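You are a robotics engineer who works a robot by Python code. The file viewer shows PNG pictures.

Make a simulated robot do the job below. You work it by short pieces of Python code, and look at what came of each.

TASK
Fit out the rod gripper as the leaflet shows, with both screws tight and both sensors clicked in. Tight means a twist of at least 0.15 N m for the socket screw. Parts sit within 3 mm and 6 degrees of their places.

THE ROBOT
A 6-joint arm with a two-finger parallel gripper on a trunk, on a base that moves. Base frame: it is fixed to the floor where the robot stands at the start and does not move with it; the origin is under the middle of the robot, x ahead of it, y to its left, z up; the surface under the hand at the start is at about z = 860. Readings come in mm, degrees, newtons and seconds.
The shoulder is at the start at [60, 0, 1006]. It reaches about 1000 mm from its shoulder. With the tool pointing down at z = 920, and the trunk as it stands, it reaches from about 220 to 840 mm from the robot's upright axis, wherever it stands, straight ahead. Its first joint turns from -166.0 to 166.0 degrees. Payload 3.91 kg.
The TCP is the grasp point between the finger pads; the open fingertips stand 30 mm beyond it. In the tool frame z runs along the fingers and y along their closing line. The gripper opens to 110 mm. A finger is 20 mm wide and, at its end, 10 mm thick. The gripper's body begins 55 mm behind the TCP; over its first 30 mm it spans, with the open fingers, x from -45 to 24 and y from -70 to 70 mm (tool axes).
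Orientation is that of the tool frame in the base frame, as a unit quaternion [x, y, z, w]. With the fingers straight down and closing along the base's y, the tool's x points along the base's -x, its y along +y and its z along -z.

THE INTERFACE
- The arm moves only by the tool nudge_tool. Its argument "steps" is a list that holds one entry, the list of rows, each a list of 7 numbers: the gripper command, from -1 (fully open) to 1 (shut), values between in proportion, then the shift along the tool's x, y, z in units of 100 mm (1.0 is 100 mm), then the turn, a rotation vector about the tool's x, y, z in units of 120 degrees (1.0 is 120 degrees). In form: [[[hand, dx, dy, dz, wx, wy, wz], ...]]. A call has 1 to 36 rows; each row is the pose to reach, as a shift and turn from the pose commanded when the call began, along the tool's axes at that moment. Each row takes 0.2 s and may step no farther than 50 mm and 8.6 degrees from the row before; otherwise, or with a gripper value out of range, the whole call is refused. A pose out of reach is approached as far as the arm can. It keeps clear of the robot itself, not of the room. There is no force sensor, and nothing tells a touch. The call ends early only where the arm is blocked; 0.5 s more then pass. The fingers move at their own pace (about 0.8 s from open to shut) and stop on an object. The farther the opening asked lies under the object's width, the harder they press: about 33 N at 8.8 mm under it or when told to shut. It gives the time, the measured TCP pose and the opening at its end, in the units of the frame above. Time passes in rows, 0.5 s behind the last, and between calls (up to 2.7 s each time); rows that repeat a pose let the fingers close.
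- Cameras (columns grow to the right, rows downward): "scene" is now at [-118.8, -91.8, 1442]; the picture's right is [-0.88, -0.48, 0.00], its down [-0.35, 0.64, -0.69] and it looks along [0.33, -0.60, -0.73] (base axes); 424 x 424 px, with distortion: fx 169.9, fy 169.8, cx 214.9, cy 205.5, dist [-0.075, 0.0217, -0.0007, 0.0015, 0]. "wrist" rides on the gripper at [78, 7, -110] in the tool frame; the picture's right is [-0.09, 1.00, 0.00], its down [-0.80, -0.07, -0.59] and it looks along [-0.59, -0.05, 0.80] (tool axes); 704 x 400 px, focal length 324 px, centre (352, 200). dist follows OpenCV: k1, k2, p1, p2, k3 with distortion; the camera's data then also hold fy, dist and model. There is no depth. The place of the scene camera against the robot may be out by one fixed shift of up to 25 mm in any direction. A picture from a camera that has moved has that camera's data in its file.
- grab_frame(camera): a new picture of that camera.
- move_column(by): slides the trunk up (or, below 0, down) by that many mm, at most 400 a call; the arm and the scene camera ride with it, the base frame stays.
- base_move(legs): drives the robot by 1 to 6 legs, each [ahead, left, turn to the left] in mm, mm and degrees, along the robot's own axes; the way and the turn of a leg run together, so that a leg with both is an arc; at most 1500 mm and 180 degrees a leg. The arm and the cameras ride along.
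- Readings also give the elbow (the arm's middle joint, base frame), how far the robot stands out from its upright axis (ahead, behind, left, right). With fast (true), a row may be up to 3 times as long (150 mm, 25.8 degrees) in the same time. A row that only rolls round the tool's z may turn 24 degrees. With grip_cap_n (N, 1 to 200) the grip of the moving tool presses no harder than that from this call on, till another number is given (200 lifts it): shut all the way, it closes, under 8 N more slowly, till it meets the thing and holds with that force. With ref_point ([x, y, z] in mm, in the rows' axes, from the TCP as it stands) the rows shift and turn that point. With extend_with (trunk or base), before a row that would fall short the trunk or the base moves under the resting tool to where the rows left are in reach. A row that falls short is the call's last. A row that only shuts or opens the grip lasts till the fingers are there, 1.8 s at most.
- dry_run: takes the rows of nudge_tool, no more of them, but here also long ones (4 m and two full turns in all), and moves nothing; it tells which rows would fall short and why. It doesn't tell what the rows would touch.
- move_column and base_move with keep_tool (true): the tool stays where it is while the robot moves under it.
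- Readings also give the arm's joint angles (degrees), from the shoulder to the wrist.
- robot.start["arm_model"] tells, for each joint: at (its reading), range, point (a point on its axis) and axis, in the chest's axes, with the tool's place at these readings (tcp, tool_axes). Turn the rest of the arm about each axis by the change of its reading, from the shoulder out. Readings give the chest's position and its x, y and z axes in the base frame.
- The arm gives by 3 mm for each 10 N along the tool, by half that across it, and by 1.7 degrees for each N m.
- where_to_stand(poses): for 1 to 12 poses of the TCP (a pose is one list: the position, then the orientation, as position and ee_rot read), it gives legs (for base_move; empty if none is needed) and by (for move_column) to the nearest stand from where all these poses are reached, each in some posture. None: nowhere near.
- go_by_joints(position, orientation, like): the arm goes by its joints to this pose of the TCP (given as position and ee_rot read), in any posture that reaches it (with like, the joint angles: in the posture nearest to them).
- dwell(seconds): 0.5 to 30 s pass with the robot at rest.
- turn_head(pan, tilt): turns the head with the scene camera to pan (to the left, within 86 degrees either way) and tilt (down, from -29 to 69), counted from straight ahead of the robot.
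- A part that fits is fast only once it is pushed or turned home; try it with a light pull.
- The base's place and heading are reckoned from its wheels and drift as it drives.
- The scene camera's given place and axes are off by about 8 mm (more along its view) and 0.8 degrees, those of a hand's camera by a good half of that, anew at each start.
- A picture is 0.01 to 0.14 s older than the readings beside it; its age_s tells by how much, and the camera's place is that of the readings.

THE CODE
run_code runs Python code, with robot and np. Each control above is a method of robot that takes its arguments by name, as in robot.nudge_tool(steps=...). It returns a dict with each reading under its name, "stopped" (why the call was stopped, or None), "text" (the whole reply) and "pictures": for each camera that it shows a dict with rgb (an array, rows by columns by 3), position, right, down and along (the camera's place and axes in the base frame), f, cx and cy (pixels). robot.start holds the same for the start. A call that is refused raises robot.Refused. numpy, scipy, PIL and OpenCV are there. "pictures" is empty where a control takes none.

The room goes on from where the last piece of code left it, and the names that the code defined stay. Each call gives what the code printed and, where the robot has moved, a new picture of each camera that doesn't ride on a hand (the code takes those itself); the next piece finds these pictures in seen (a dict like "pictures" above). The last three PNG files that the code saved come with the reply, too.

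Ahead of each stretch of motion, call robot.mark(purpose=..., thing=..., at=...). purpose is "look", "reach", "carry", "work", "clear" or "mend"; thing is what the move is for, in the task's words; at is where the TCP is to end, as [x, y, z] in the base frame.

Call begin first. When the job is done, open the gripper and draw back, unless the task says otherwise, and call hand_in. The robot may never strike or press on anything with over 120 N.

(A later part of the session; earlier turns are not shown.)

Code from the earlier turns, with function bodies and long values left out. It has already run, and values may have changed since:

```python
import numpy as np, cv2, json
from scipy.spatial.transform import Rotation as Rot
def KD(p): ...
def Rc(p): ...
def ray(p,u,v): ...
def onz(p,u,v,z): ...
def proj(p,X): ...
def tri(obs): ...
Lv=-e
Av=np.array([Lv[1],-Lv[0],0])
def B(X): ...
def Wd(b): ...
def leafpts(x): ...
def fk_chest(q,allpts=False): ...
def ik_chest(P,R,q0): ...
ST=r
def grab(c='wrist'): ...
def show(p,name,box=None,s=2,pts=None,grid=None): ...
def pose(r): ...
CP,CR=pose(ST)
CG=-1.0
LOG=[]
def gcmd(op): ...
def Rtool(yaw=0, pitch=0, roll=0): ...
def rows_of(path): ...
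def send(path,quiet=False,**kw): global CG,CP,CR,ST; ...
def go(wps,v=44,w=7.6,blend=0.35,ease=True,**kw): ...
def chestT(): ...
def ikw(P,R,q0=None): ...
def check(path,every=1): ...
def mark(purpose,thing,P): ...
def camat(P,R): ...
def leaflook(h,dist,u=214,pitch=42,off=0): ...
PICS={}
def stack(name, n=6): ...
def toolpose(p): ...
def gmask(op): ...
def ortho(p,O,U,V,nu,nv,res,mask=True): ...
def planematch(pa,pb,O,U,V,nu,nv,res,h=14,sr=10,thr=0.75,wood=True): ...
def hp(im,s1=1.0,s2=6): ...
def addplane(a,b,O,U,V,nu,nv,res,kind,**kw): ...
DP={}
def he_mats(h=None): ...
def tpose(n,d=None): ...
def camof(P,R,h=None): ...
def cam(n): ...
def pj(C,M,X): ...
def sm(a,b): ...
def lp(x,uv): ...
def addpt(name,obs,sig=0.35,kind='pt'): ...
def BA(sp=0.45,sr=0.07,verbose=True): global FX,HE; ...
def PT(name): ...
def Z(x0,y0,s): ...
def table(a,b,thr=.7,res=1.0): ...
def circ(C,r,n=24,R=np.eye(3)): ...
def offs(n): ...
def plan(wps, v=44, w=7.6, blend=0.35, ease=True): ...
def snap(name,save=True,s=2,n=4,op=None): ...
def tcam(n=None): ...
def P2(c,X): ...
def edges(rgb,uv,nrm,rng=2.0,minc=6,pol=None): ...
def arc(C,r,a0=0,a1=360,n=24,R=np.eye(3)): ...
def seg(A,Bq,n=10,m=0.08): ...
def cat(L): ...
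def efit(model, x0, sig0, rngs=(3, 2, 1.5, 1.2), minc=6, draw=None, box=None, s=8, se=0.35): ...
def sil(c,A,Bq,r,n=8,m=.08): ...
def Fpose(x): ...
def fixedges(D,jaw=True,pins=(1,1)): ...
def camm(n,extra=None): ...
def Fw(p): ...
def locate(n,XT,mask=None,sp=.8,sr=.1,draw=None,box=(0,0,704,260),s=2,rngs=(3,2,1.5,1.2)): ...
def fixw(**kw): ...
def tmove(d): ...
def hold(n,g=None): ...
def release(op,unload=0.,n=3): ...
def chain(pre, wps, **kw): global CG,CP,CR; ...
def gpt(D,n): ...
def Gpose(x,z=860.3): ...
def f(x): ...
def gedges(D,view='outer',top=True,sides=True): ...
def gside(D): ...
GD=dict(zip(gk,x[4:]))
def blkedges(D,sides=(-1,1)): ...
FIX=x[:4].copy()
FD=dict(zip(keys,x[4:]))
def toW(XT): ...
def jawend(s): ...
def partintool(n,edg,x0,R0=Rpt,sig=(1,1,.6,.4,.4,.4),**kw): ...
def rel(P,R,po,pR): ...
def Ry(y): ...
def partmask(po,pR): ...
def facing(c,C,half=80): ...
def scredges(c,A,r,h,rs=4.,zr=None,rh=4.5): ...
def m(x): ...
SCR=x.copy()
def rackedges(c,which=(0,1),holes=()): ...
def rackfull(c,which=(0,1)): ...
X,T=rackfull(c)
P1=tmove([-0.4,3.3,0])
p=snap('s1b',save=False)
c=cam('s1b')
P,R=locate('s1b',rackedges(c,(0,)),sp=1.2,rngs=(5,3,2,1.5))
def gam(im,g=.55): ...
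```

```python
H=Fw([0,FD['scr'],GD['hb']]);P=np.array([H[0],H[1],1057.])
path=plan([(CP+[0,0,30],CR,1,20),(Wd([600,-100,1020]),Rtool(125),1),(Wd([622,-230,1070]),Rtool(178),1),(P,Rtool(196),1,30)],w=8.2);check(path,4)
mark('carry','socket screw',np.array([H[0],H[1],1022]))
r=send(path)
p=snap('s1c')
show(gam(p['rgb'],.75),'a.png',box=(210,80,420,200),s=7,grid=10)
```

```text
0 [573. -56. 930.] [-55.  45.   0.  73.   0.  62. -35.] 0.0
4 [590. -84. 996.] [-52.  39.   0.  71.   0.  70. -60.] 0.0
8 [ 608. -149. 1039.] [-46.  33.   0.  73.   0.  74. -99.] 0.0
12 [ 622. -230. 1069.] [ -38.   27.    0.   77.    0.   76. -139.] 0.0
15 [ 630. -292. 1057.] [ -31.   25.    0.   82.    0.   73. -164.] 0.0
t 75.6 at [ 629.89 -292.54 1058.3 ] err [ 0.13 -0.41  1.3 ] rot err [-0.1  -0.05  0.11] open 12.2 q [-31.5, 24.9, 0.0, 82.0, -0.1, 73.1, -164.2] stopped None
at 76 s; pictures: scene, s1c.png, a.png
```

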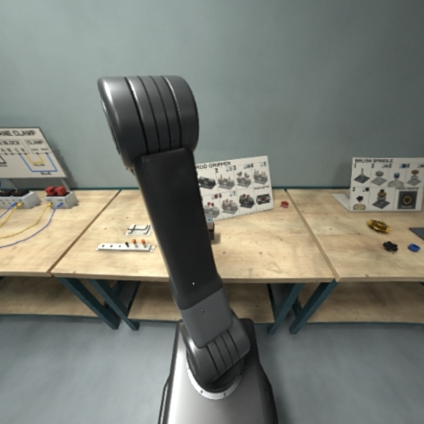

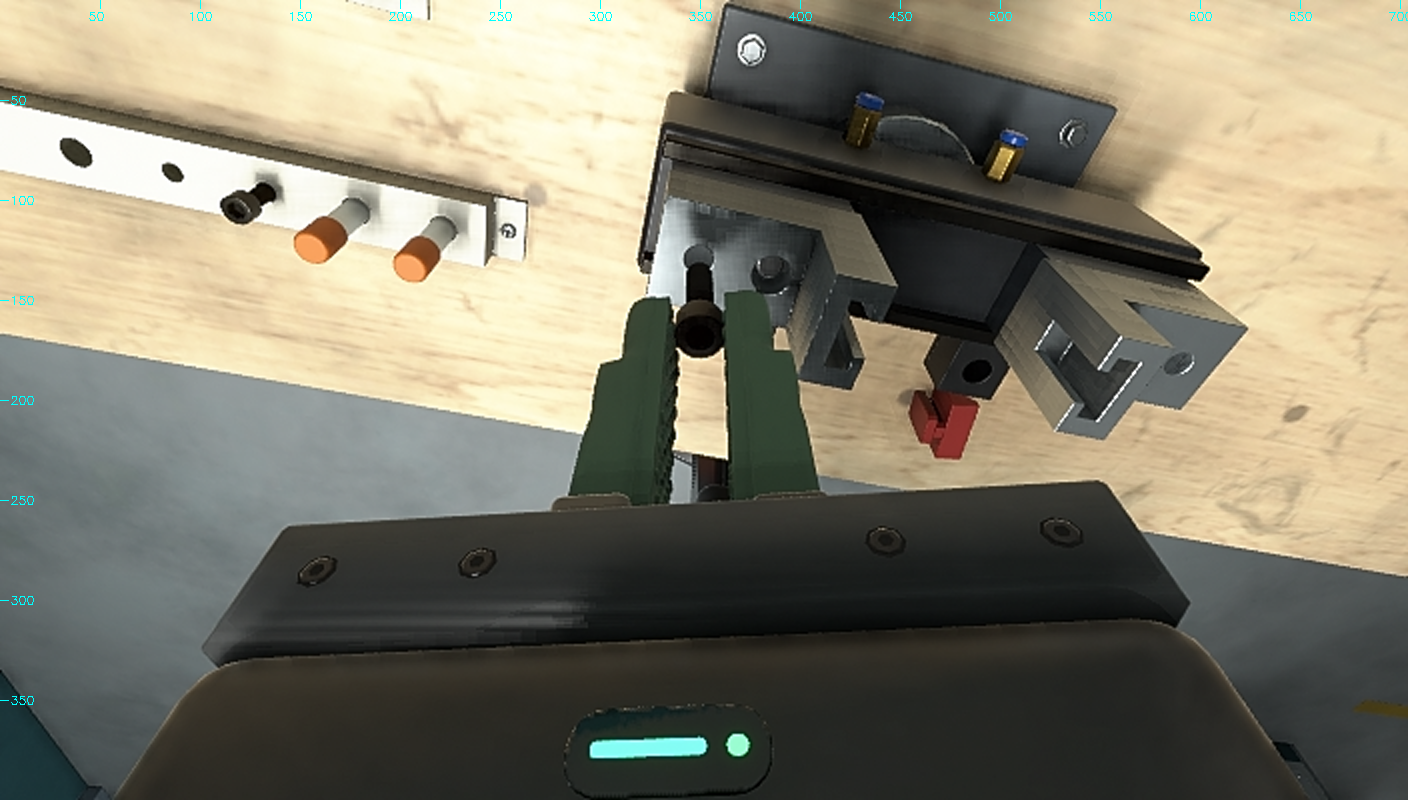

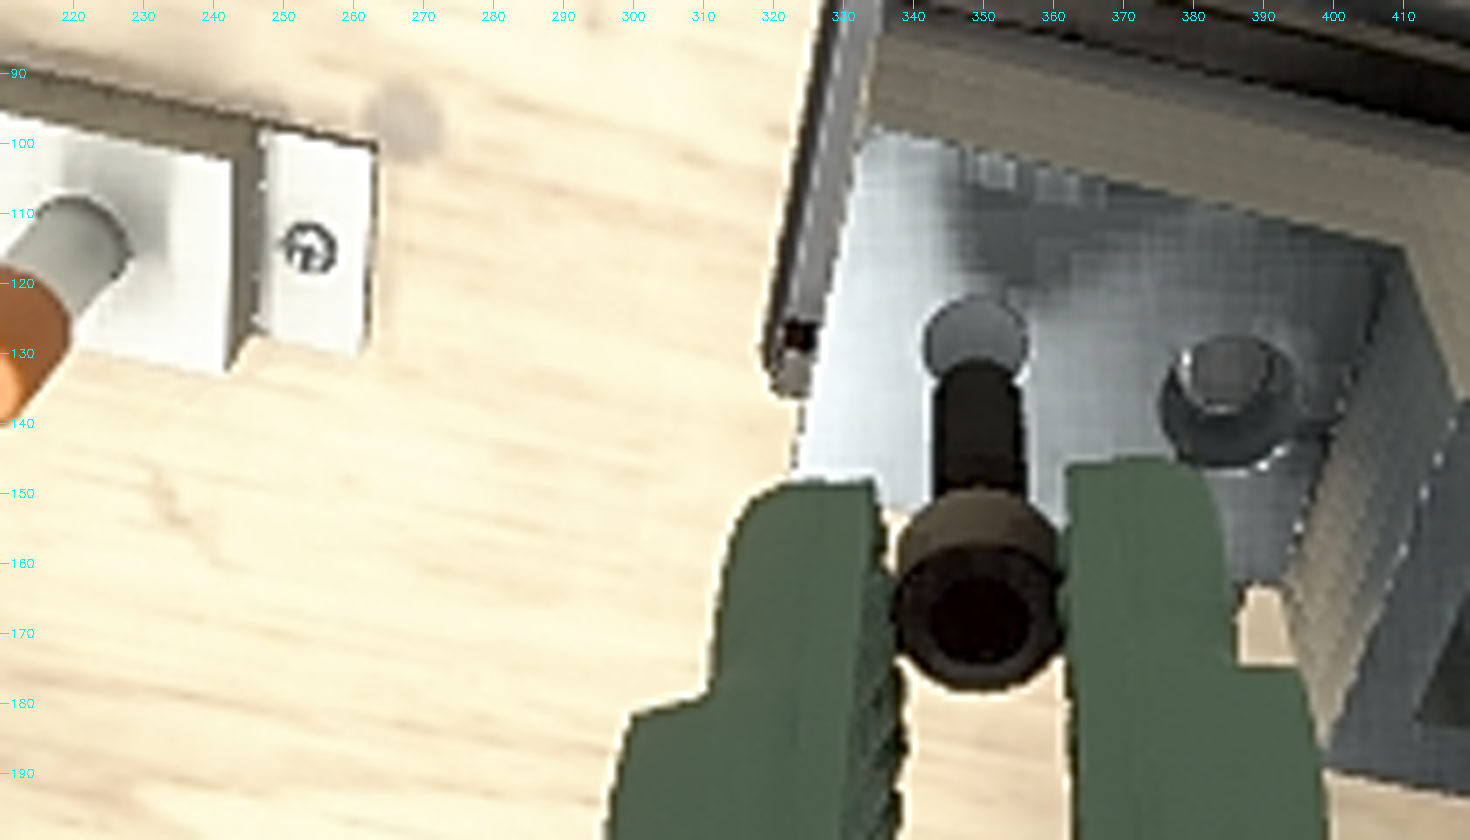

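```python
FP={1:np.array([0.1,0.3,0.]),-1:np.array([-0.3,0.1,0.])}  # finger offsets on the jaws: dx, dy, yaw
def fingerT(s,fp=None):
    fp=FP[s] if fp is None else fp
    return np.array([fp[0],s*FD['pin']+fp[1],0]),Rot.from_euler('z',90*s+fp[2],degrees=True).as_matrix()
def gall(D):
    w=D['w'];L=[arc([0,0,D['hb']],D['rp'],n=18),arc([D['xs'],0,D['hb']],D['rs'],n=16)]
    for s in (-1,1):
        q=[[D['xi'],s*w,0],[D['xo'],s*w,0],[D['xo'],s*w,D['hb']],[D['xu'],s*w,D['hb']],[D['xu'],s*w,D['hu']],[D['xi'],s*w,D['hu']]]
        L+=[seg(q[i],q[(i+1)%6],n) for i,n in zip((1,2,3,4,5),(4,10,6,5,9))]
        t=[[D['xi'],s*w],[D['xi'],s*D['wn']],[D['s0'],s*D['wn']],[D['s0'],s*D['ws']],[D['s1'],s*D['ws']],[D['s1'],0]]
        L+=[seg(t[i]+[D['hu']],t[i+1]+[D['hu']],n,.25) for i,n in zip(range(5),(4,1,2,3,4))]
        L.append(seg([D['xi'],s*D['wn'],D['zs']],[D['xi'],s*D['wn'],D['hu']],5))
    L+=[seg([D['xo'],-w,D['hb']],[D['xo'],w,D['hb']],9),seg([D['xu'],-w,D['hu']],[D['xu'],w,D['hu']],9)]
    return cat(L)
def fboxes():
    D=GD;bs=[]
    for s in (-1,1):
        def ad(x0,x1,y0,y1,z0,z1):
            o,R=fingerT(s);a=o+R@[x0,y0,z0];b=o+R@[x1,y1,z1];bs.append((np.minimum(a,b),np.maximum(a,b)))
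        ad(D['xi'],D['xo'],-D['w'],D['w'],-12,D['hb']);ad(D['s1'],D['xu'],-D['w'],D['w'],0,D['hu'])
        for q in (-1,1): ad(D['xi'],D['xu'],q*D['ws'],q*D['w'],0,D['hu']);ad(D['xi'],D['s0'],q*D['wn'],q*D['w'],0,D['hu'])
        a=np.array([FD['bx0'],s*FD['b0'],-58]);b=np.array([-27,s*FD['b1'],FD['sz']]);bs.append((np.minimum(a,b),np.maximum(a,b)))
    bs.append((np.array([-29,-106,-70.]),np.array([29,106,-8.])))
    return bs
def visible(C,X,bs,eps=.6):
    ok=np.ones(len(X),bool);d=C-X
    for a,b in bs:
        with np.errstate(divide='ignore',invalid='ignore'):
            t0=(a+eps-X)/d;t1=(b-eps-X)/d
        tn=np.minimum(t0,t1).max(1);tf=np.maximum(t0,t1).min(1)
        ok&=~((tn<tf)&(tf>0)&(tn<1))
    return ok
def asmF(fp=None,D=None):
    L=[]
    for s in (-1,1):
        o,R=fingerT(s,None if fp is None else fp[s]);X,T=gall(D or GD);L.append((X@R.T+o,T@R.T))
        L.append(arc([FD['sx'],s*FD['sy'],FD['sz']],FD['rn'],n=20))
    return cat(L+[blkedges(FD)])
def asmvis(c):
    o,R=Fpose(FIX);X,T=asmF();return visible(R.T@(c['position']-o),X,fboxes())
def heldmask(op,v0=128):
    mk=gmask(op);mk[v0:243,333:366]=0;return mk
names=['f1e','f2e','s1c']
cs=[camm(n) for n in names];vis=[asmvis(c) for c in cs];nf=len(gall(GD)[0])
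vis[0][:nf]=False;mks=[gmask(58),gmask(58),heldmask(12)]
for n in names: DP[n]=np.zeros(6)
kk=['xi','xu','hu','hb','wn','ws','s0','s1','xo','w']
def m(x):
    fp={1:x[0:3],-1:x[3:6]};D=dict(GD);D.update(zip(kk,x[24:]));X,T=toW(asmF(fp,D));out=[]
    for i,n in enumerate(names):
        c=camof(*tpose(n,x[6+6*i:12+6*i]));c['rgb']=PICS[n]['rgb'];c['mask']=mks[i];out.append((c,X[vis[i]],T[vis[i]]))
    return out
x=efit(m,list(FP[1])+list(FP[-1])+[0]*18+[GD[k] for k in kk],[.4,.4,.5]*2+[1,1,1,.1,.1,.1]*3+[.15]*len(kk),rngs=(4,3,2,1.5,1.2),draw=('a.png',2),box=(310,60,640,230),s=4)
FP={1:x[0:3].copy(),-1:x[3:6].copy()};GD.update(zip(kk,x[24:]));print({k:round(float(v),2) for k,v in GD.items()})
for i,n in enumerate(names): DP[n]=x[6+6*i:12+6*i].copy();print(n,B(offs(n)[0]))
def screwhole(s): o,R=fingerT(s);return Fw(o+R@[GD['xs'],0,GD['hb']])
P,R=tpose('s1c');h=R.T@(screwhole(1)-P);print('hole in tool',h,np.degrees(R.T@[0,0,-1]))
c=tcam('s1c')
def m(x):
    A=np.array([x[0],x[1],22.8]);E=np.array([x[0],x[2],x[3]])
    return [(c,*cat([arc(A+[0,0,.5],6.36,110,250,12),arc(A+[0,0,8.3],6.36,-50,50,8),arc(E,x[4],-60,60,8)]+sil(c,E,E+(A-E)*.45,x[4],6)))]
xs=efit(m,[.5,-.2,-.2,61,3.9],[1,1,1,3,.2],draw='b.png',box=(320,110,380,190),s=12)
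```

```text
fit [  0.34   0.43  -0.1   -0.03   0.5   -0.02   1.35   0.52  -0.97  -0.03  -0.01   0.03   0.26  -2.08  -0.16  -0.01  -0.14  -0.07   1.6   -1.44   1.25   0.07
   0.06   0.07 -27.85 -10.2   53.6   23.6    6.11  10.94 -24.06 -16.88  37.8   17.86] sd [0.1  0.12 0.08 0.09 0.1  0.07 0.16 0.17 0.21 0.06 0.06 0.05 0.17 0.15 0.21 0.06 0.07 0.06 0.19 0.14 0.24 0.05 0.05 0.05 0.06 0.06 0.1  0.1  0.05 0.06 0.08
 0.07 0.06 0.02] n 631 med 0.19
{'xo': 37.8, 'xi': -27.85, 'w': 17.86, 'hb': 23.6, 'xu': -10.2, 'hu': 53.6, 'xs': 23.93, 'wn': 6.11, 'ws': 10.94, 's0': -24.06, 's1': -16.88, 'zs': 23.18, 'rp': 6.53, 'rs': 4.55}
f1e [-0.5  -0.31  1.52]
f2e [ 0.27 -0.11  0.89]
s1c [1.87 0.05 2.74]
hole in tool [-1.18 -1.1  73.31] [ 0.09 -0.2  57.3 ]
fit [ 0.69 -0.03 -0.6  58.78  3.86] sd [0.06 0.07 0.07 0.29 0.06] n 40 med 0.08
at 76 s; pictures: a.png, b.png
```

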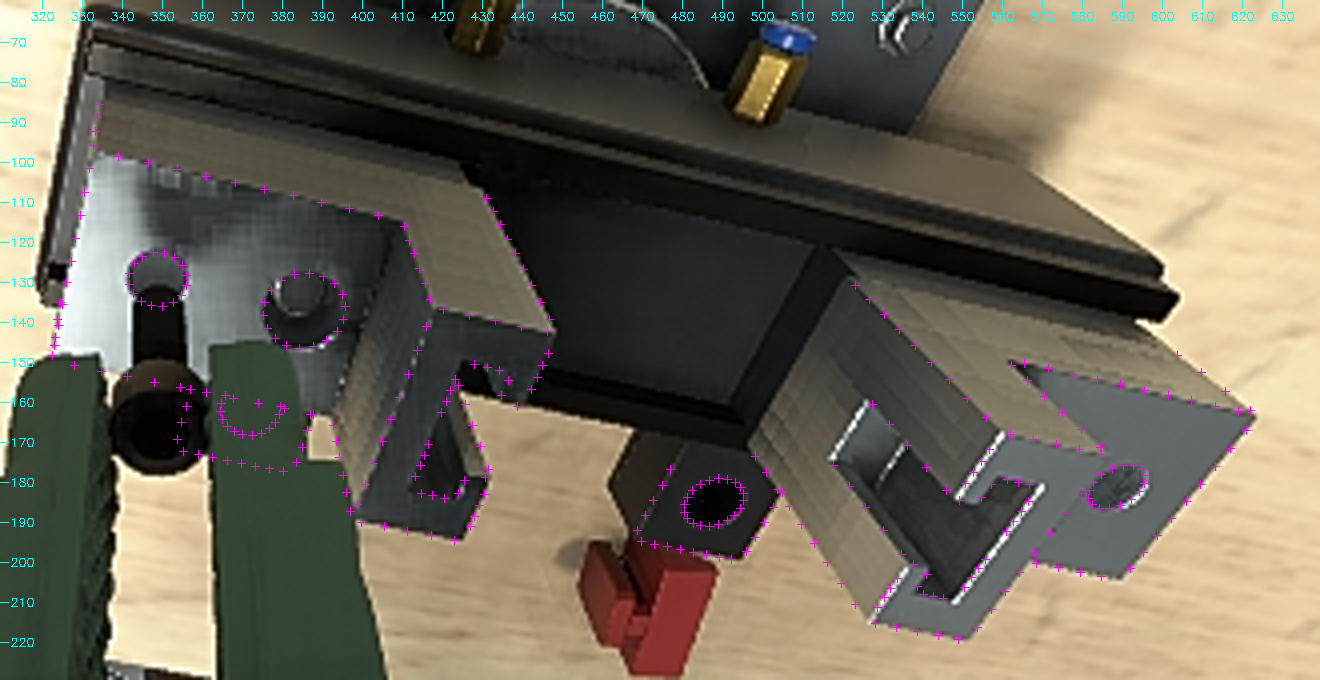

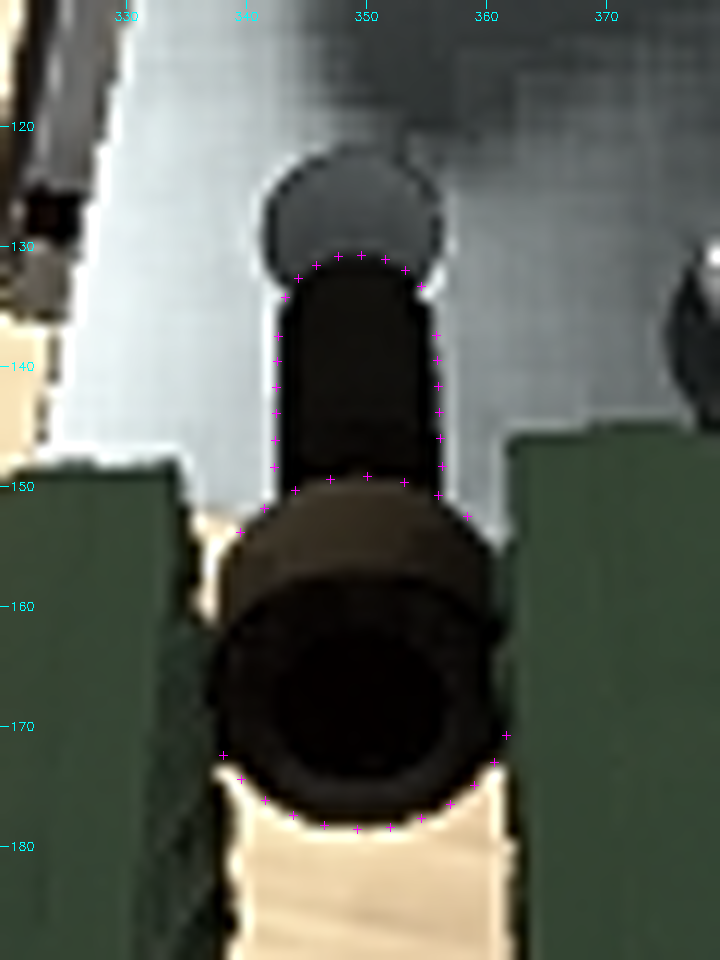

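```python
P1=tmove([-1.5,-0.5,0])
r=go([(P1+[0,0,-9],CR,1,5),(P1+[0,0,-18],CR,1,3.5),(P1+[0,0,-39],CR,1,7)],ease=False)
def loc(n,mask=None,v0=128,**kw):
    DP[n]=np.zeros(6);c=cam(n);v=asmvis(c);X,T=toW(asmF())
    kw.setdefault('rngs',(5,3,2,1.5,1.2));kw.setdefault('sp',1.2)
    return locate(n,(X[v],T[v]),mask=heldmask(PICS[n]['open'],v0) if mask is None else mask,**kw)
def status(n,s):
    P,R=loc(n);p=PICS[n];o,ro=offs(n)
    print('hole in tool',R.T@(screwhole(s)-P),'off',B(o),'rot off',B(np.degrees(ro)))
    return P,R
p=snap('s1d',save=False);status('s1d',1)
show(gam(p['rgb'],.75),'a.png',box=(290,100,420,200),s=9,grid=10)
```

```text
t 77.4 at [ 627.36 -291.72 1022.2 ] err [-0.82  0.34  4.2 ] rot err [-0.1  -0.05 -0.  ] open 12.2 q [-31.6, 27.0, 0.0, 85.5, -0.1, 67.4, -164.0] stopped None
fit [ 0.97 -1.42  0.65 -0.01  0.12  0.  ] sd [0.1  0.04 0.12 0.04 0.04 0.02] n 167 med 0.15
hole in tool [ 1.07 -0.61 36.41] off [ 1.13 -0.28  4.85] rot off [-0.27  0.04  0.07]
at 77 s; pictures: scene, a.png
```

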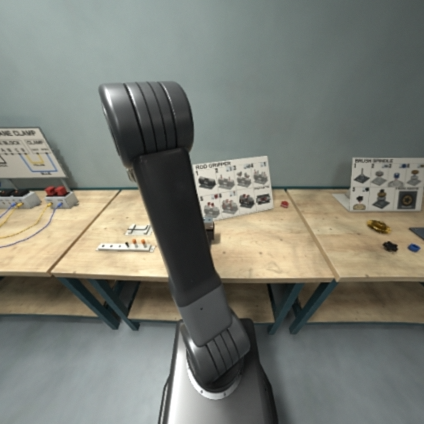

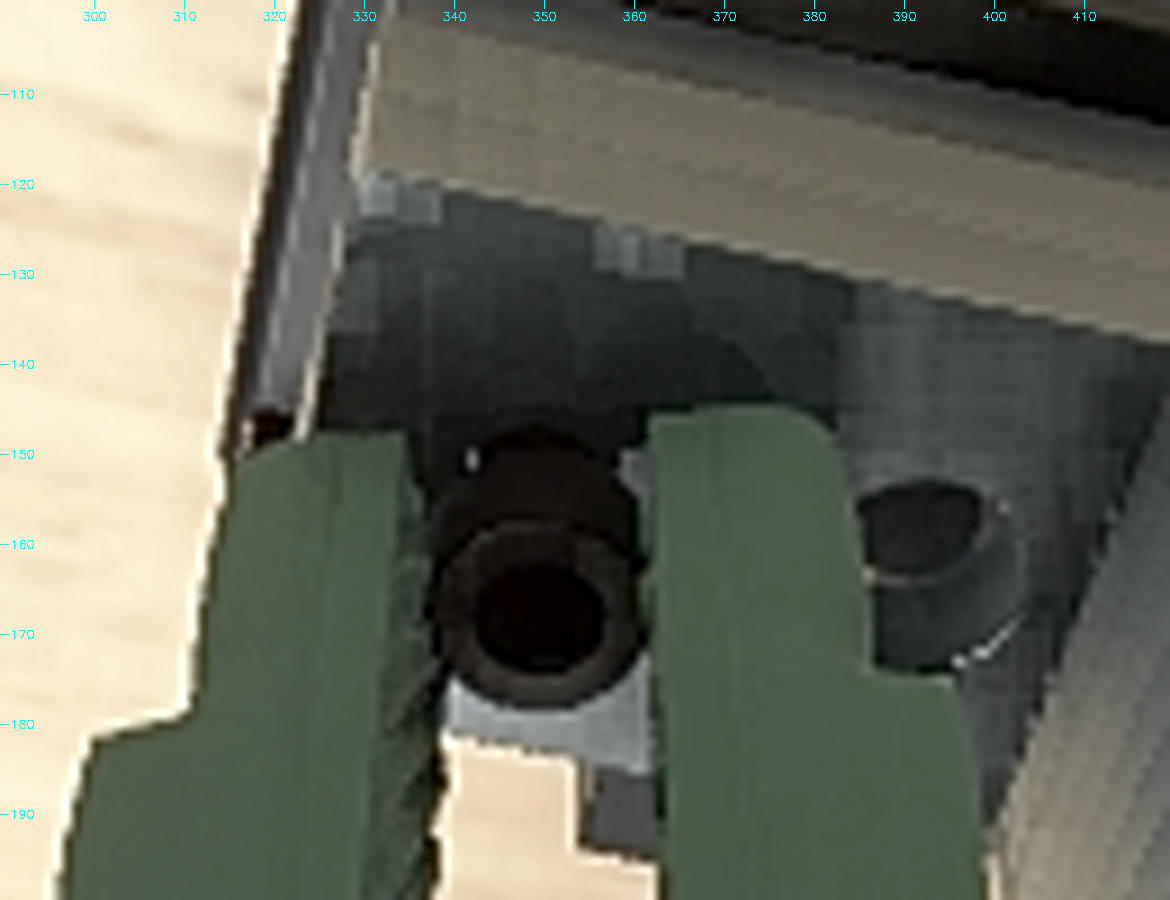

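```python
def rollrows(ang,g,step=22.,ease=True):
    n=int(np.ceil(abs(ang)/step))
    w=np.ones(n+ (1 if ease and n>3 else 0))
    if len(w)>n: w[0]=w[-1]=.5
    a=np.cumsum(w)/w.sum()*ang
    return [(None,float(x),g) for x in a]
def sendroll(items,quiet=False,**kw):
    # items: (shift in tool axes or None=keep, roll deg from start, grip)
    global CP,CR,CG,ST
    rows=[];sh=np.zeros(3)
    for s,a,g in items:
        if s is not None: sh=np.array(s,float)
        rows.append([float(g)]+[float(v) for v in sh/100]+[0.,0.,a/120.])
    r=robot.nudge_tool(steps=[rows],**kw);ST=r
    CP=CP+CR@sh;CR=CR@Rot.from_euler('z',items[-1][1],degrees=True).as_matrix();CG=items[-1][2]
    P,R=pose(r);LOG.append((CP.copy(),CR.copy(),CG,r))
    print('t',r['t'],'at',B(P),'err',B(P-CP),'rot err',B(np.degrees(Rot.from_matrix(R@CR.T).as_rotvec())),'open',r['opening'],'q',r['joint angles'],'stopped',r['stopped'])
    if r['stopped']: print(r['text'])
    return r
mark('work','socket screw',CP+[0,0,-1])
r=sendroll(rollrows(330,1.0,step=20))
p=snap('s1e');status('s1e',1)
show(gam(p['rgb'],.75),'a.png',box=(290,100,420,200),s=9,grid=10)
```

```text
t 81.4 at [ 627.83 -293.63 1021.3 ] err [-0.36 -1.57  3.3 ] rot err [-0.17 -0.15  0.05] open 12.2 q [-31.6, 27.0, 0.0, 85.7, -0.2, 67.2, 166.1] stopped None
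fit [ 1.94 -1.18 -0.42 -0.02 -0.01  0.01] sd [0.43 0.12 1.02 0.1  0.1  0.09] n 8 med 0.12
hole in tool [ 0.6  -0.04 34.57] off [1.49 0.14 3.  ] rot off [-0.28 -0.15  0.07]
at 81 s; pictures: scene, s1e.png, a.png
```

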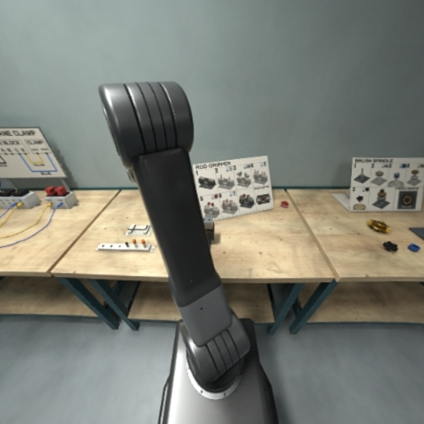

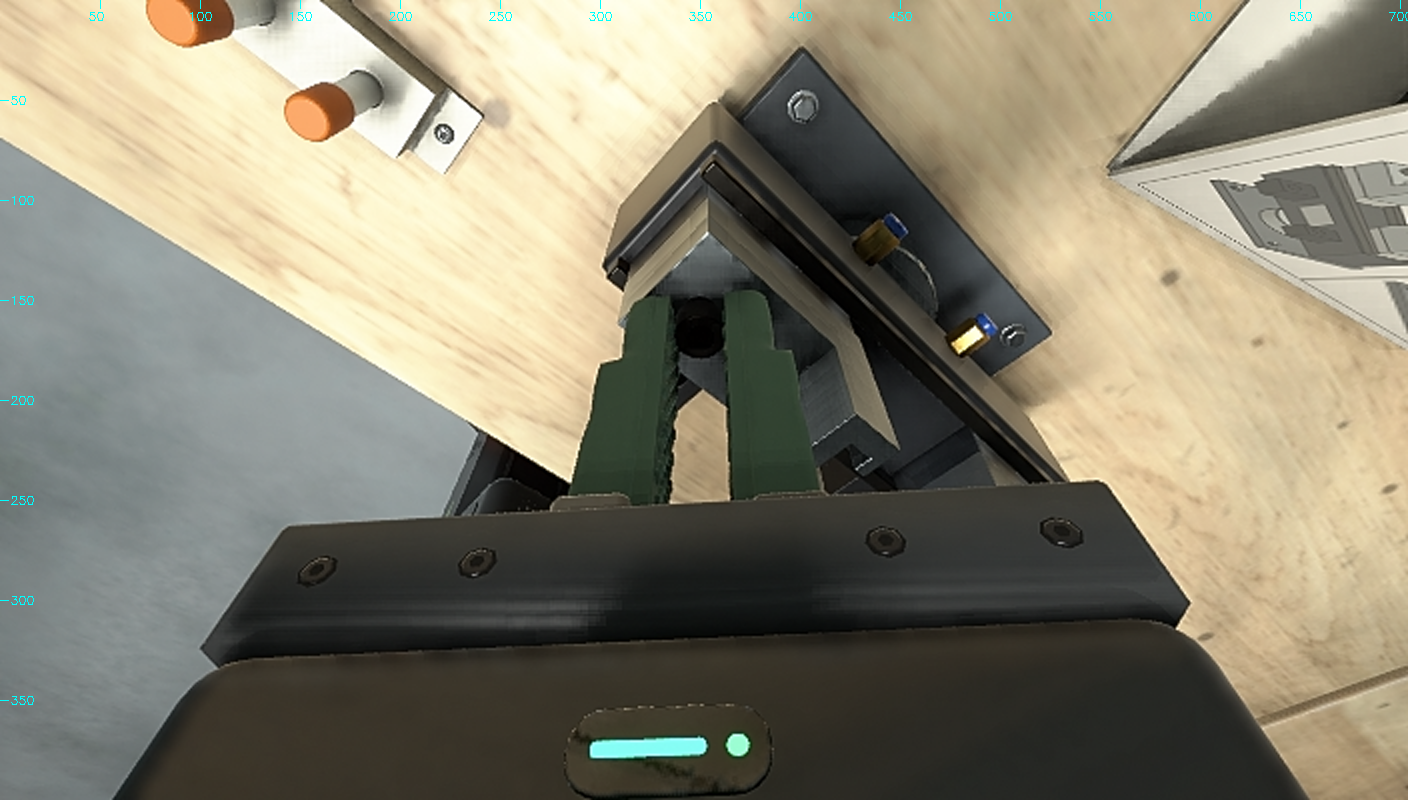

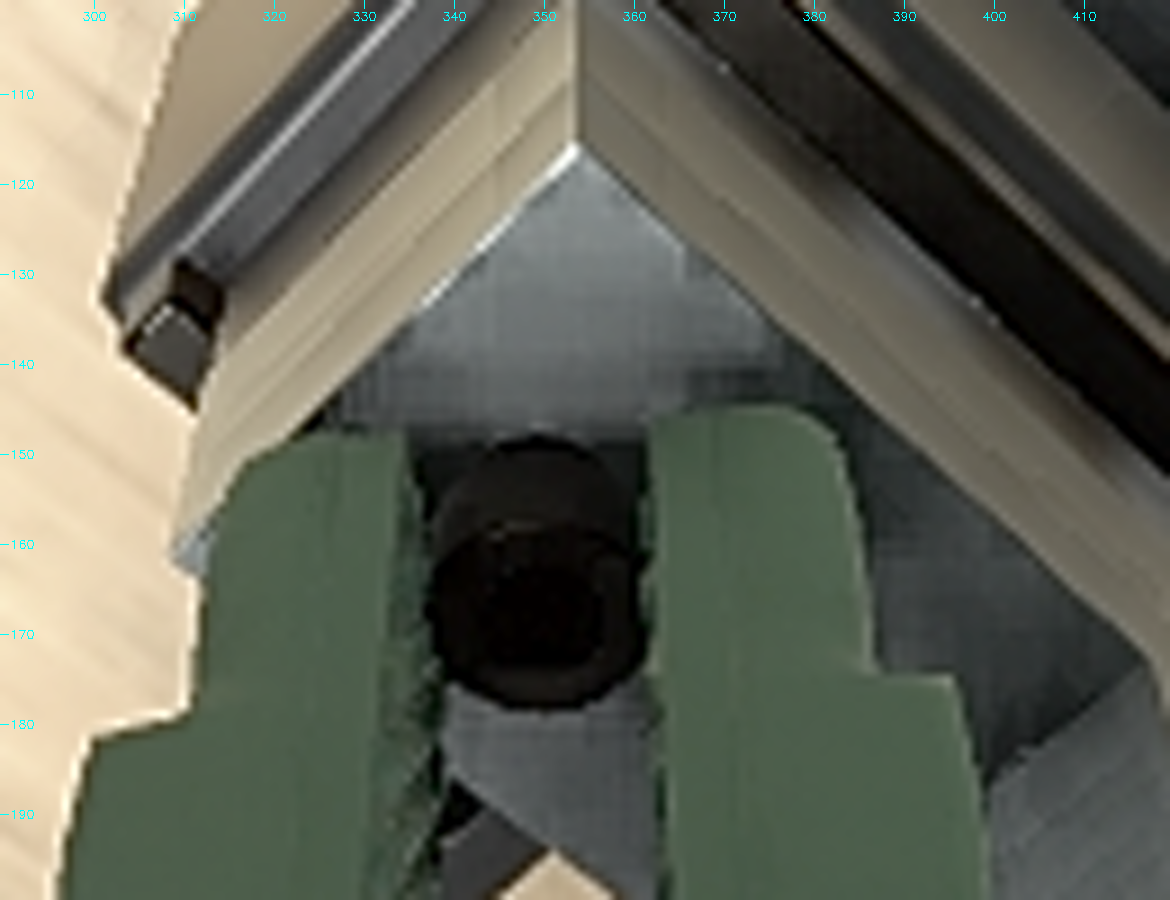

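```python
def gmask(op):
    m=np.ones((400,704),np.uint8)
    c=tcam()
    cv2.fillPoly(m,[np.array([[40,400],[90,315],[140,259],[553,236],[600,300],[610,310],[665,400]])],0)
    for s in (-1,1):
        for prof in (((-2,31),(11.5,31),(11.5,0),(-2,0)),((-2,9),(17.5,9),(22,-40),(-2,-40))):
            pts=[[x,s*(op/2+y),z] for x in (-11,11.5) for y,z in prof]
            cv2.fillConvexPoly(m,cv2.convexHull(P2(c,pts).round().astype(np.int32)),0)
        pts=[[x,s*(op/2+y),z] for x in (-11,22) for y,z in ((2,-38),(26,-38),(26,-60),(2,-60))]
        cv2.fillConvexPoly(m,cv2.convexHull(P2(c,pts).round().astype(np.int32)),0)
    return m
def heldmask(op,v0=128,v1=184):
    mk=gmask(op);mk[v0:v1,333:366]=0;return mk
for n in ('s1d','s1e'):
    P,R=loc(n,v0=143,draw='a.png',box=(280,80,520,260),s=5);o,ro=offs(n);print(R.T@(screwhole(1)-P),B(o),B(np.degrees(ro)))
show(PICS['s1e']['rgb']*(0.5+0.5*heldmask(12.2,143)[...,None]),'b.png')
```

```text
fit [ 1.04 -1.42  0.63 -0.02  0.14 -0.01] sd [0.08 0.04 0.1  0.04 0.03 0.02] n 210 med 0.17
[ 1.01 -0.58 36.39] [ 1.19 -0.23  4.83] [-0.29  0.05  0.06]
fit [ 1.88 -1.28  0.35 -0.04  0.05  0.08] sd [0.17 0.08 0.39 0.09 0.09 0.07] n 39 med 0.11
[ 0.72 -0.14 35.34] [1.5  0.02 3.78] [-0.33 -0.12  0.13]
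at 81 s; pictures: a.png, b.png
```

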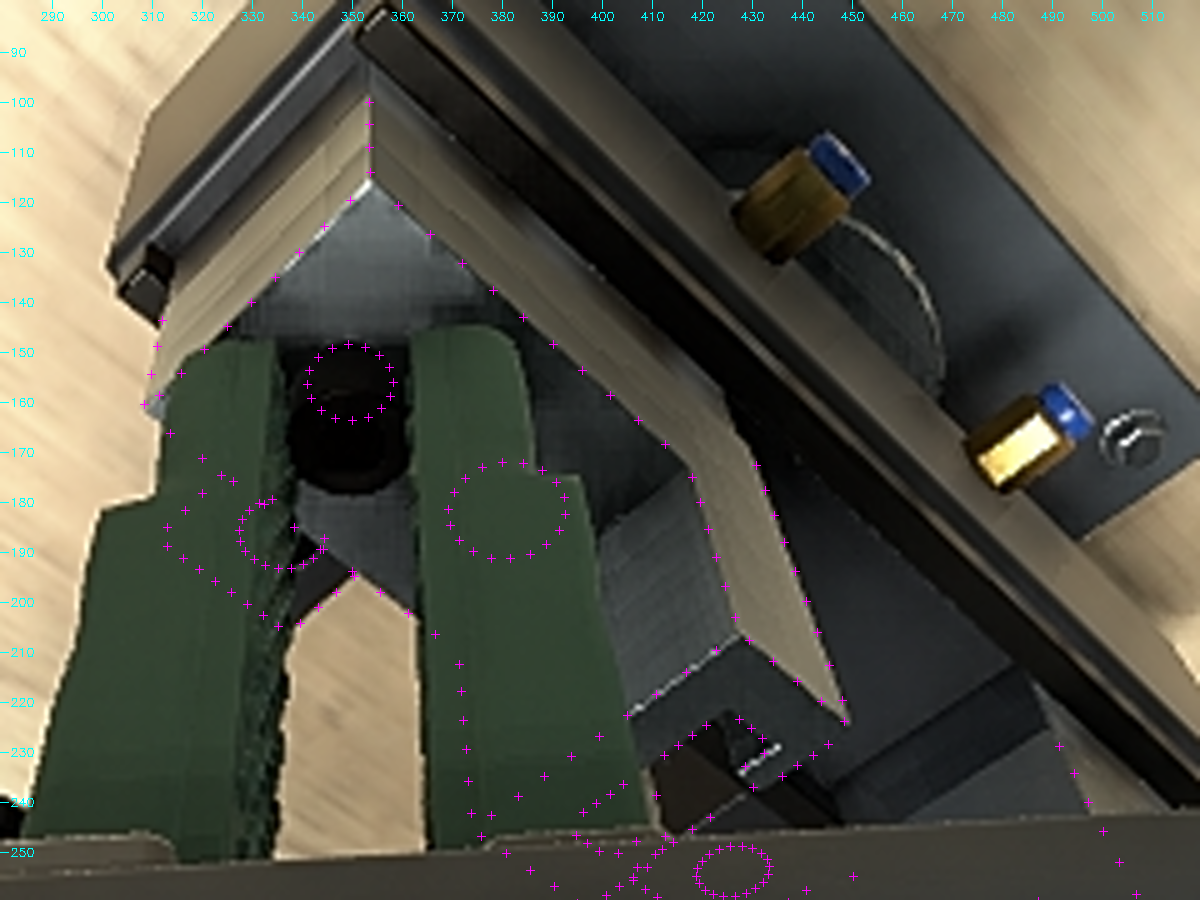

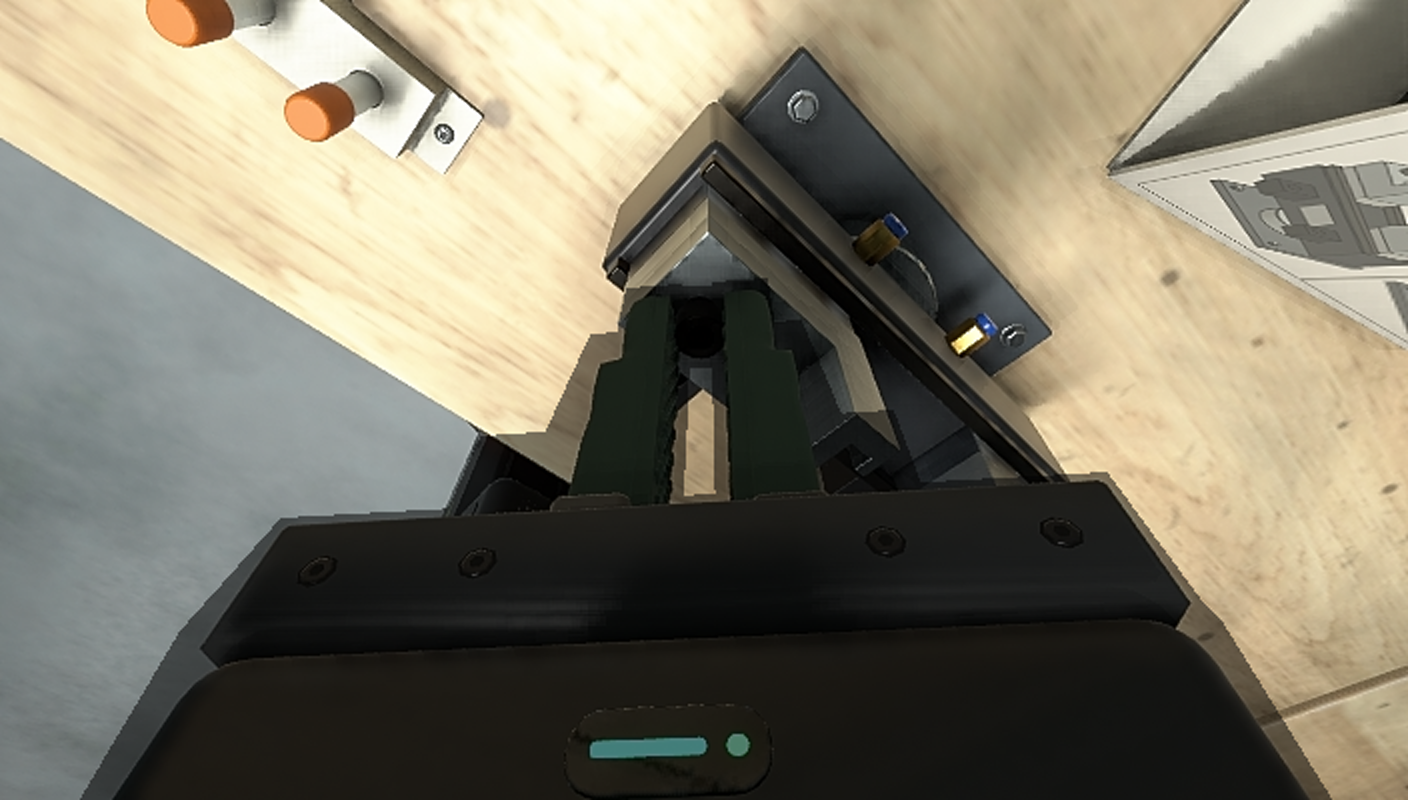

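```python
def gmask(op):
    m=np.ones((400,704),np.uint8)
    c=tcam()
    cv2.fillPoly(m,[np.array([[40,400],[90,315],[140,259],[553,236],[600,300],[610,310],[665,400]])],0)
    for s in (-1,1):
        for prof in (((-1.5,31),(11.5,31),(11.5,0),(-1.5,0)),((-1.5,9),(17,9),(17.5,-10),(-1.5,-10)),((-1.5,-5),(17.5,-5),(18.5,-45),(-1.5,-45))):
            pts=[[x,s*(op/2+y),z] for x in (-11,11.5) for y,z in prof]
            cv2.fillConvexPoly(m,cv2.convexHull(P2(c,pts).round().astype(np.int32)),0)
    return m
go_=gcmd(22)
items=[(None,0,go_)]*3+[([0,0,1.2],0,go_)]+rollrows(-332,go_,step=23.5)
r=sendroll(items)
p=snap('s1f',save=False,op=22);P,R=loc('s1f',v0=143);o,ro=offs('s1f');h=R.T@(screwhole(1)-P);print(h,B(o),B(np.degrees(ro)))
def headfit(n,h,z0,draw=None):
    c=tcam(n);c['rgb']=gam(c['rgb'],.6)
    def m(x):
        A=np.array([x[0],x[1],x[2]])
        return [(c,*cat([arc(A+[0,0,.5],6.36,115,245,14),arc(A+[0,0,8.3],6.36,-50,50,10)]+sil(c,A,A+[0,0,8],6.36,4)))]
    x=efit(m,[h[0],h[1],z0],[.1,1,3],draw=draw,box=(300,120,400,200),s=10,minc=4)
    print('head top above finger',h[2]-x[2]);return x
headfit('s1f',h,h[2]-12.5,'a.png')
```

```text
t 86.2 at [ 627.54 -293.09 1018.5 ] err [-0.64 -1.03  1.7 ] rot err [-0.1  -0.05  0.22] open 21.9 q [-31.6, 27.2, 0.0, 85.9, 0.0, 66.8, -166.3] stopped None
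fit [ 1.4  -1.26  0.28  0.01  0.03 -0.25] sd [0.08 0.03 0.1  0.03 0.03 0.02] n 215 med 0.19
[ 1.34 -0.75 32.44] [ 1.   -0.58  2.08] [-0.21  0.13  0.15]
fit [ 1.37 -0.24 19.47] sd [0.1  0.05 0.18] n 32 med 0.17
head top above finger 12.974875789610444
at 86 s; pictures: scene, a.png
```

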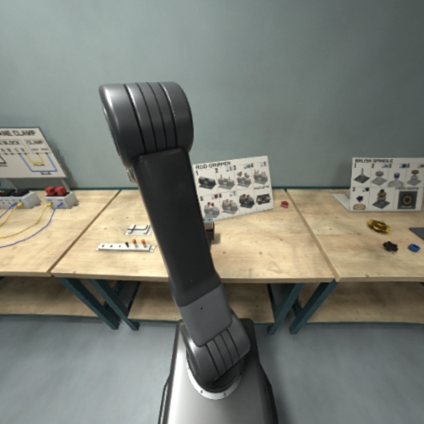

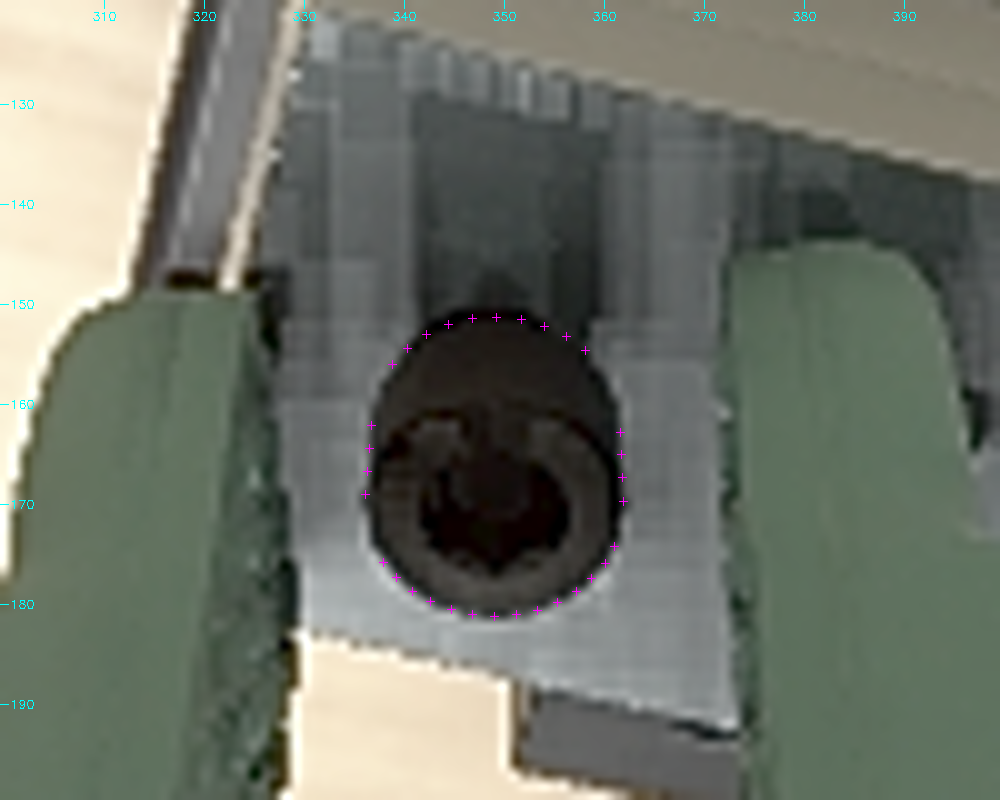

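```python
def axis(s): return Fw([0,s*FD['scr'],GD['hb']])
def measure(n,s,draw=None,z0=None):
    P,R=loc(n,v0=143);o,ro=offs(n);h=R.T@(axis(s)-P);print('axis in tool',h,'off',B(o),'rot',B(np.degrees(ro)))
    x=headfit(n,h,h[2]-(z0 or 11),draw);return h,x
h,x=measure('s1f',1,z0=12)
for k,n in enumerate(('s1g','s1h')):
    sh=[h[0]*.9,x[1]*.9,0]
    if np.hypot(*sh[:2])<.4: sh=[0,0,0]
    r=sendroll([(sh,0,1.0)]+[(None,0,1.0)]*2+rollrows(332,1.0,step=22))
    if r['stopped']: break
    p=snap(n+'e',save=False)
    r=sendroll([(None,0,go_)]*3+rollrows(-332,go_,step=23.5))
    p=snap(n,save=False,op=22);h,x=measure(n,1,draw=n+'.png',z0=11-k)
```

```text
fit [ 1.4  -1.26  0.28  0.01  0.03 -0.25] sd [0.08 0.03 0.1  0.03 0.03 0.02] n 215 med 0.19
axis in tool [ 0.82 -0.4  32.45] off [ 1.   -0.58  2.08] rot [-0.21  0.13  0.15]
fit [ 0.85 -0.29 20.25] sd [0.1  0.05 0.18] n 32 med 0.14
head top above finger 12.194696380753076
t 90.8 at [ 627.63 -292.39 1017.7 ] err [-1.17 -0.81  0.9 ] rot err [ 0.17  0.15 -0.07] open 11.5 q [-31.5, 27.4, 0.0, 85.8, 0.2, 66.9, 166.0] stopped None
t 95.2 at [ 627.75 -292.55 1017.8 ] err [-1.05 -0.97  1.  ] rot err [-0.21  0.15  0.09] open 21.5 q [-31.6, 27.4, 0.0, 85.7, -0.1, 67.1, -166.2] stopped None
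fit [ 1.53 -0.39 -0.22  0.03  0.07  0.08] sd [0.08 0.03 0.1  0.03 0.03 0.02] n 210 med 0.18
axis in tool [-0.29 -0.66 31.56] off [ 1.6  -0.87  1.2 ] rot [-0.39  0.29  0.27]
fit [-0.26 -0.51 20.6 ] sd [0.1  0.05 0.18] n 32 med 0.09
head top above finger 10.962489299112097
t 100.0 at [ 628.53 -292.08 1017.6 ] err [ 0.11 -0.85  0.8 ] rot err [-0.15  0.17  0.16] open 12.2 q [-31.6, 27.5, 0.0, 85.8, 0.0, 66.9, 165.9] stopped None
t 104.9 at [ 626.83 -290.86 1019.4 ] err [-1.59  0.36  2.6 ] rot err [-0.15  0.05  0.33] open 22.2 q [-31.8, 27.2, 0.0, 85.9, -0.1, 66.9, -166.2] stopped None
fit [ 1.63 -1.65 -0.39  0.08 -0.02 -0.01] sd [0.08 0.03 0.1  0.03 0.03 0.02] n 214 med 0.16
axis in tool [ 0.92  0.75 32.27] off [ 0.33 -0.31  1.9 ] rot [-0.3   0.15  0.33]
fit [ 0.92  0.77 22.35] sd [0.1  0.05 0.18] n 31 med 0.07
head top above finger 9.919525330146342
at 105 s; pictures: scene, s1g.png, s1h.png
```

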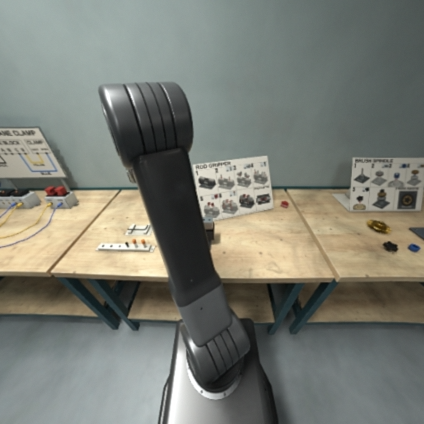

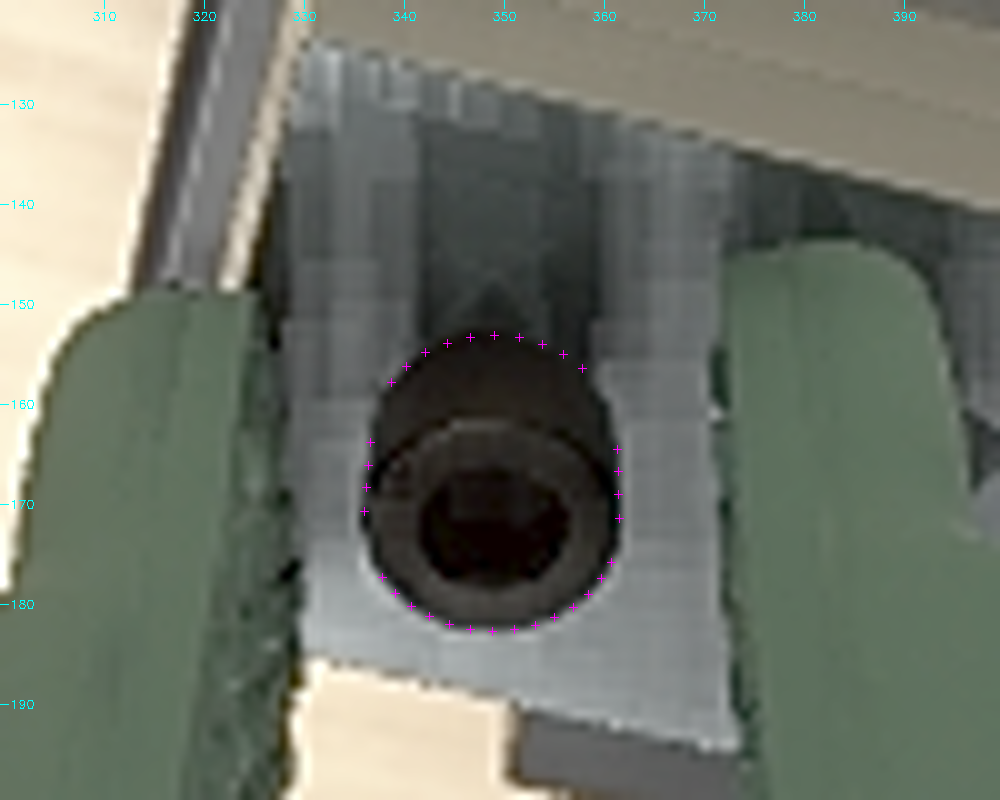

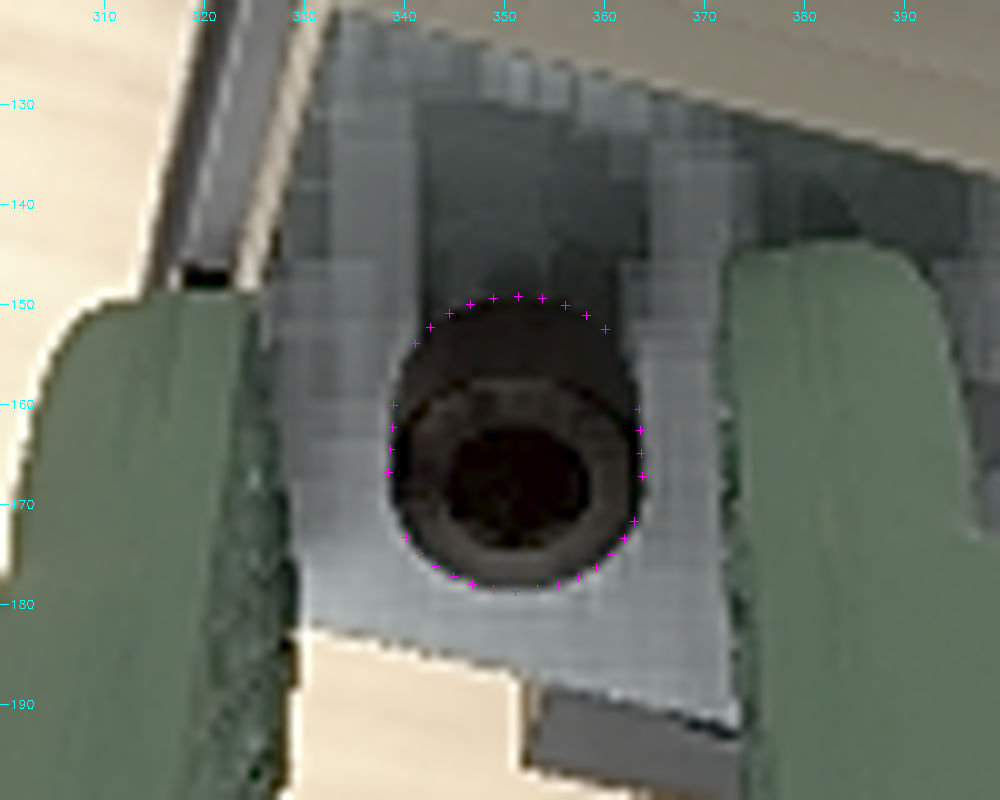

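```python
def stroke(n,s,h,x,z0,gain=.45,dz=0,ang=332):
    sh=[h[0]*gain,x[1]*gain,dz]
    if np.hypot(*sh[:2])<.3: sh=[0,0,dz]
    r=sendroll([(sh,0,1.0)]+[(None,0,1.0)]*2+rollrows(ang,1.0,step=22))
    p=snap(n+'e',save=False)
    if r['stopped']: return None,None
    r=sendroll([(None,0,go_)]*3+rollrows(-ang,go_,step=23.5))
    p=snap(n,save=False,op=22);return measure(n,s,draw=n+'.png',z0=z0)
h,x=stroke('s1i',1,h,x,8.8)
```

```text
t 109.8 at [ 628.07 -292.31 1017.6 ] err [-0.84 -0.88  0.8 ] rot err [-0.15  0.17 -0.42] open 11.6 q [-31.7, 27.4, 0.0, 85.8, -0.2, 66.9, 166.6] stopped None
t 114.6 at [ 629.08 -290.51 1019.2 ] err [0.17 0.91 2.4 ] rot err [-0.16  0.3   0.33] open 21.6 q [-31.7, 27.4, 0.0, 85.7, -0.1, 67.1, -166.1] stopped None
fit [ 2.5  -0.35 -0.76  0.1   0.02  0.1 ] sd [0.08 0.03 0.1  0.03 0.03 0.02] n 214 med 0.15
axis in tool [-0.43  0.95 32.49] off [1.11 0.53 2.12] rot [-0.34  0.25  0.33]
fit [-0.43  0.98 23.78] sd [0.1  0.05 0.18] n 32 med 0.09
head top above finger 8.713584926050768
at 115 s; pictures: scene, s1i.png
```

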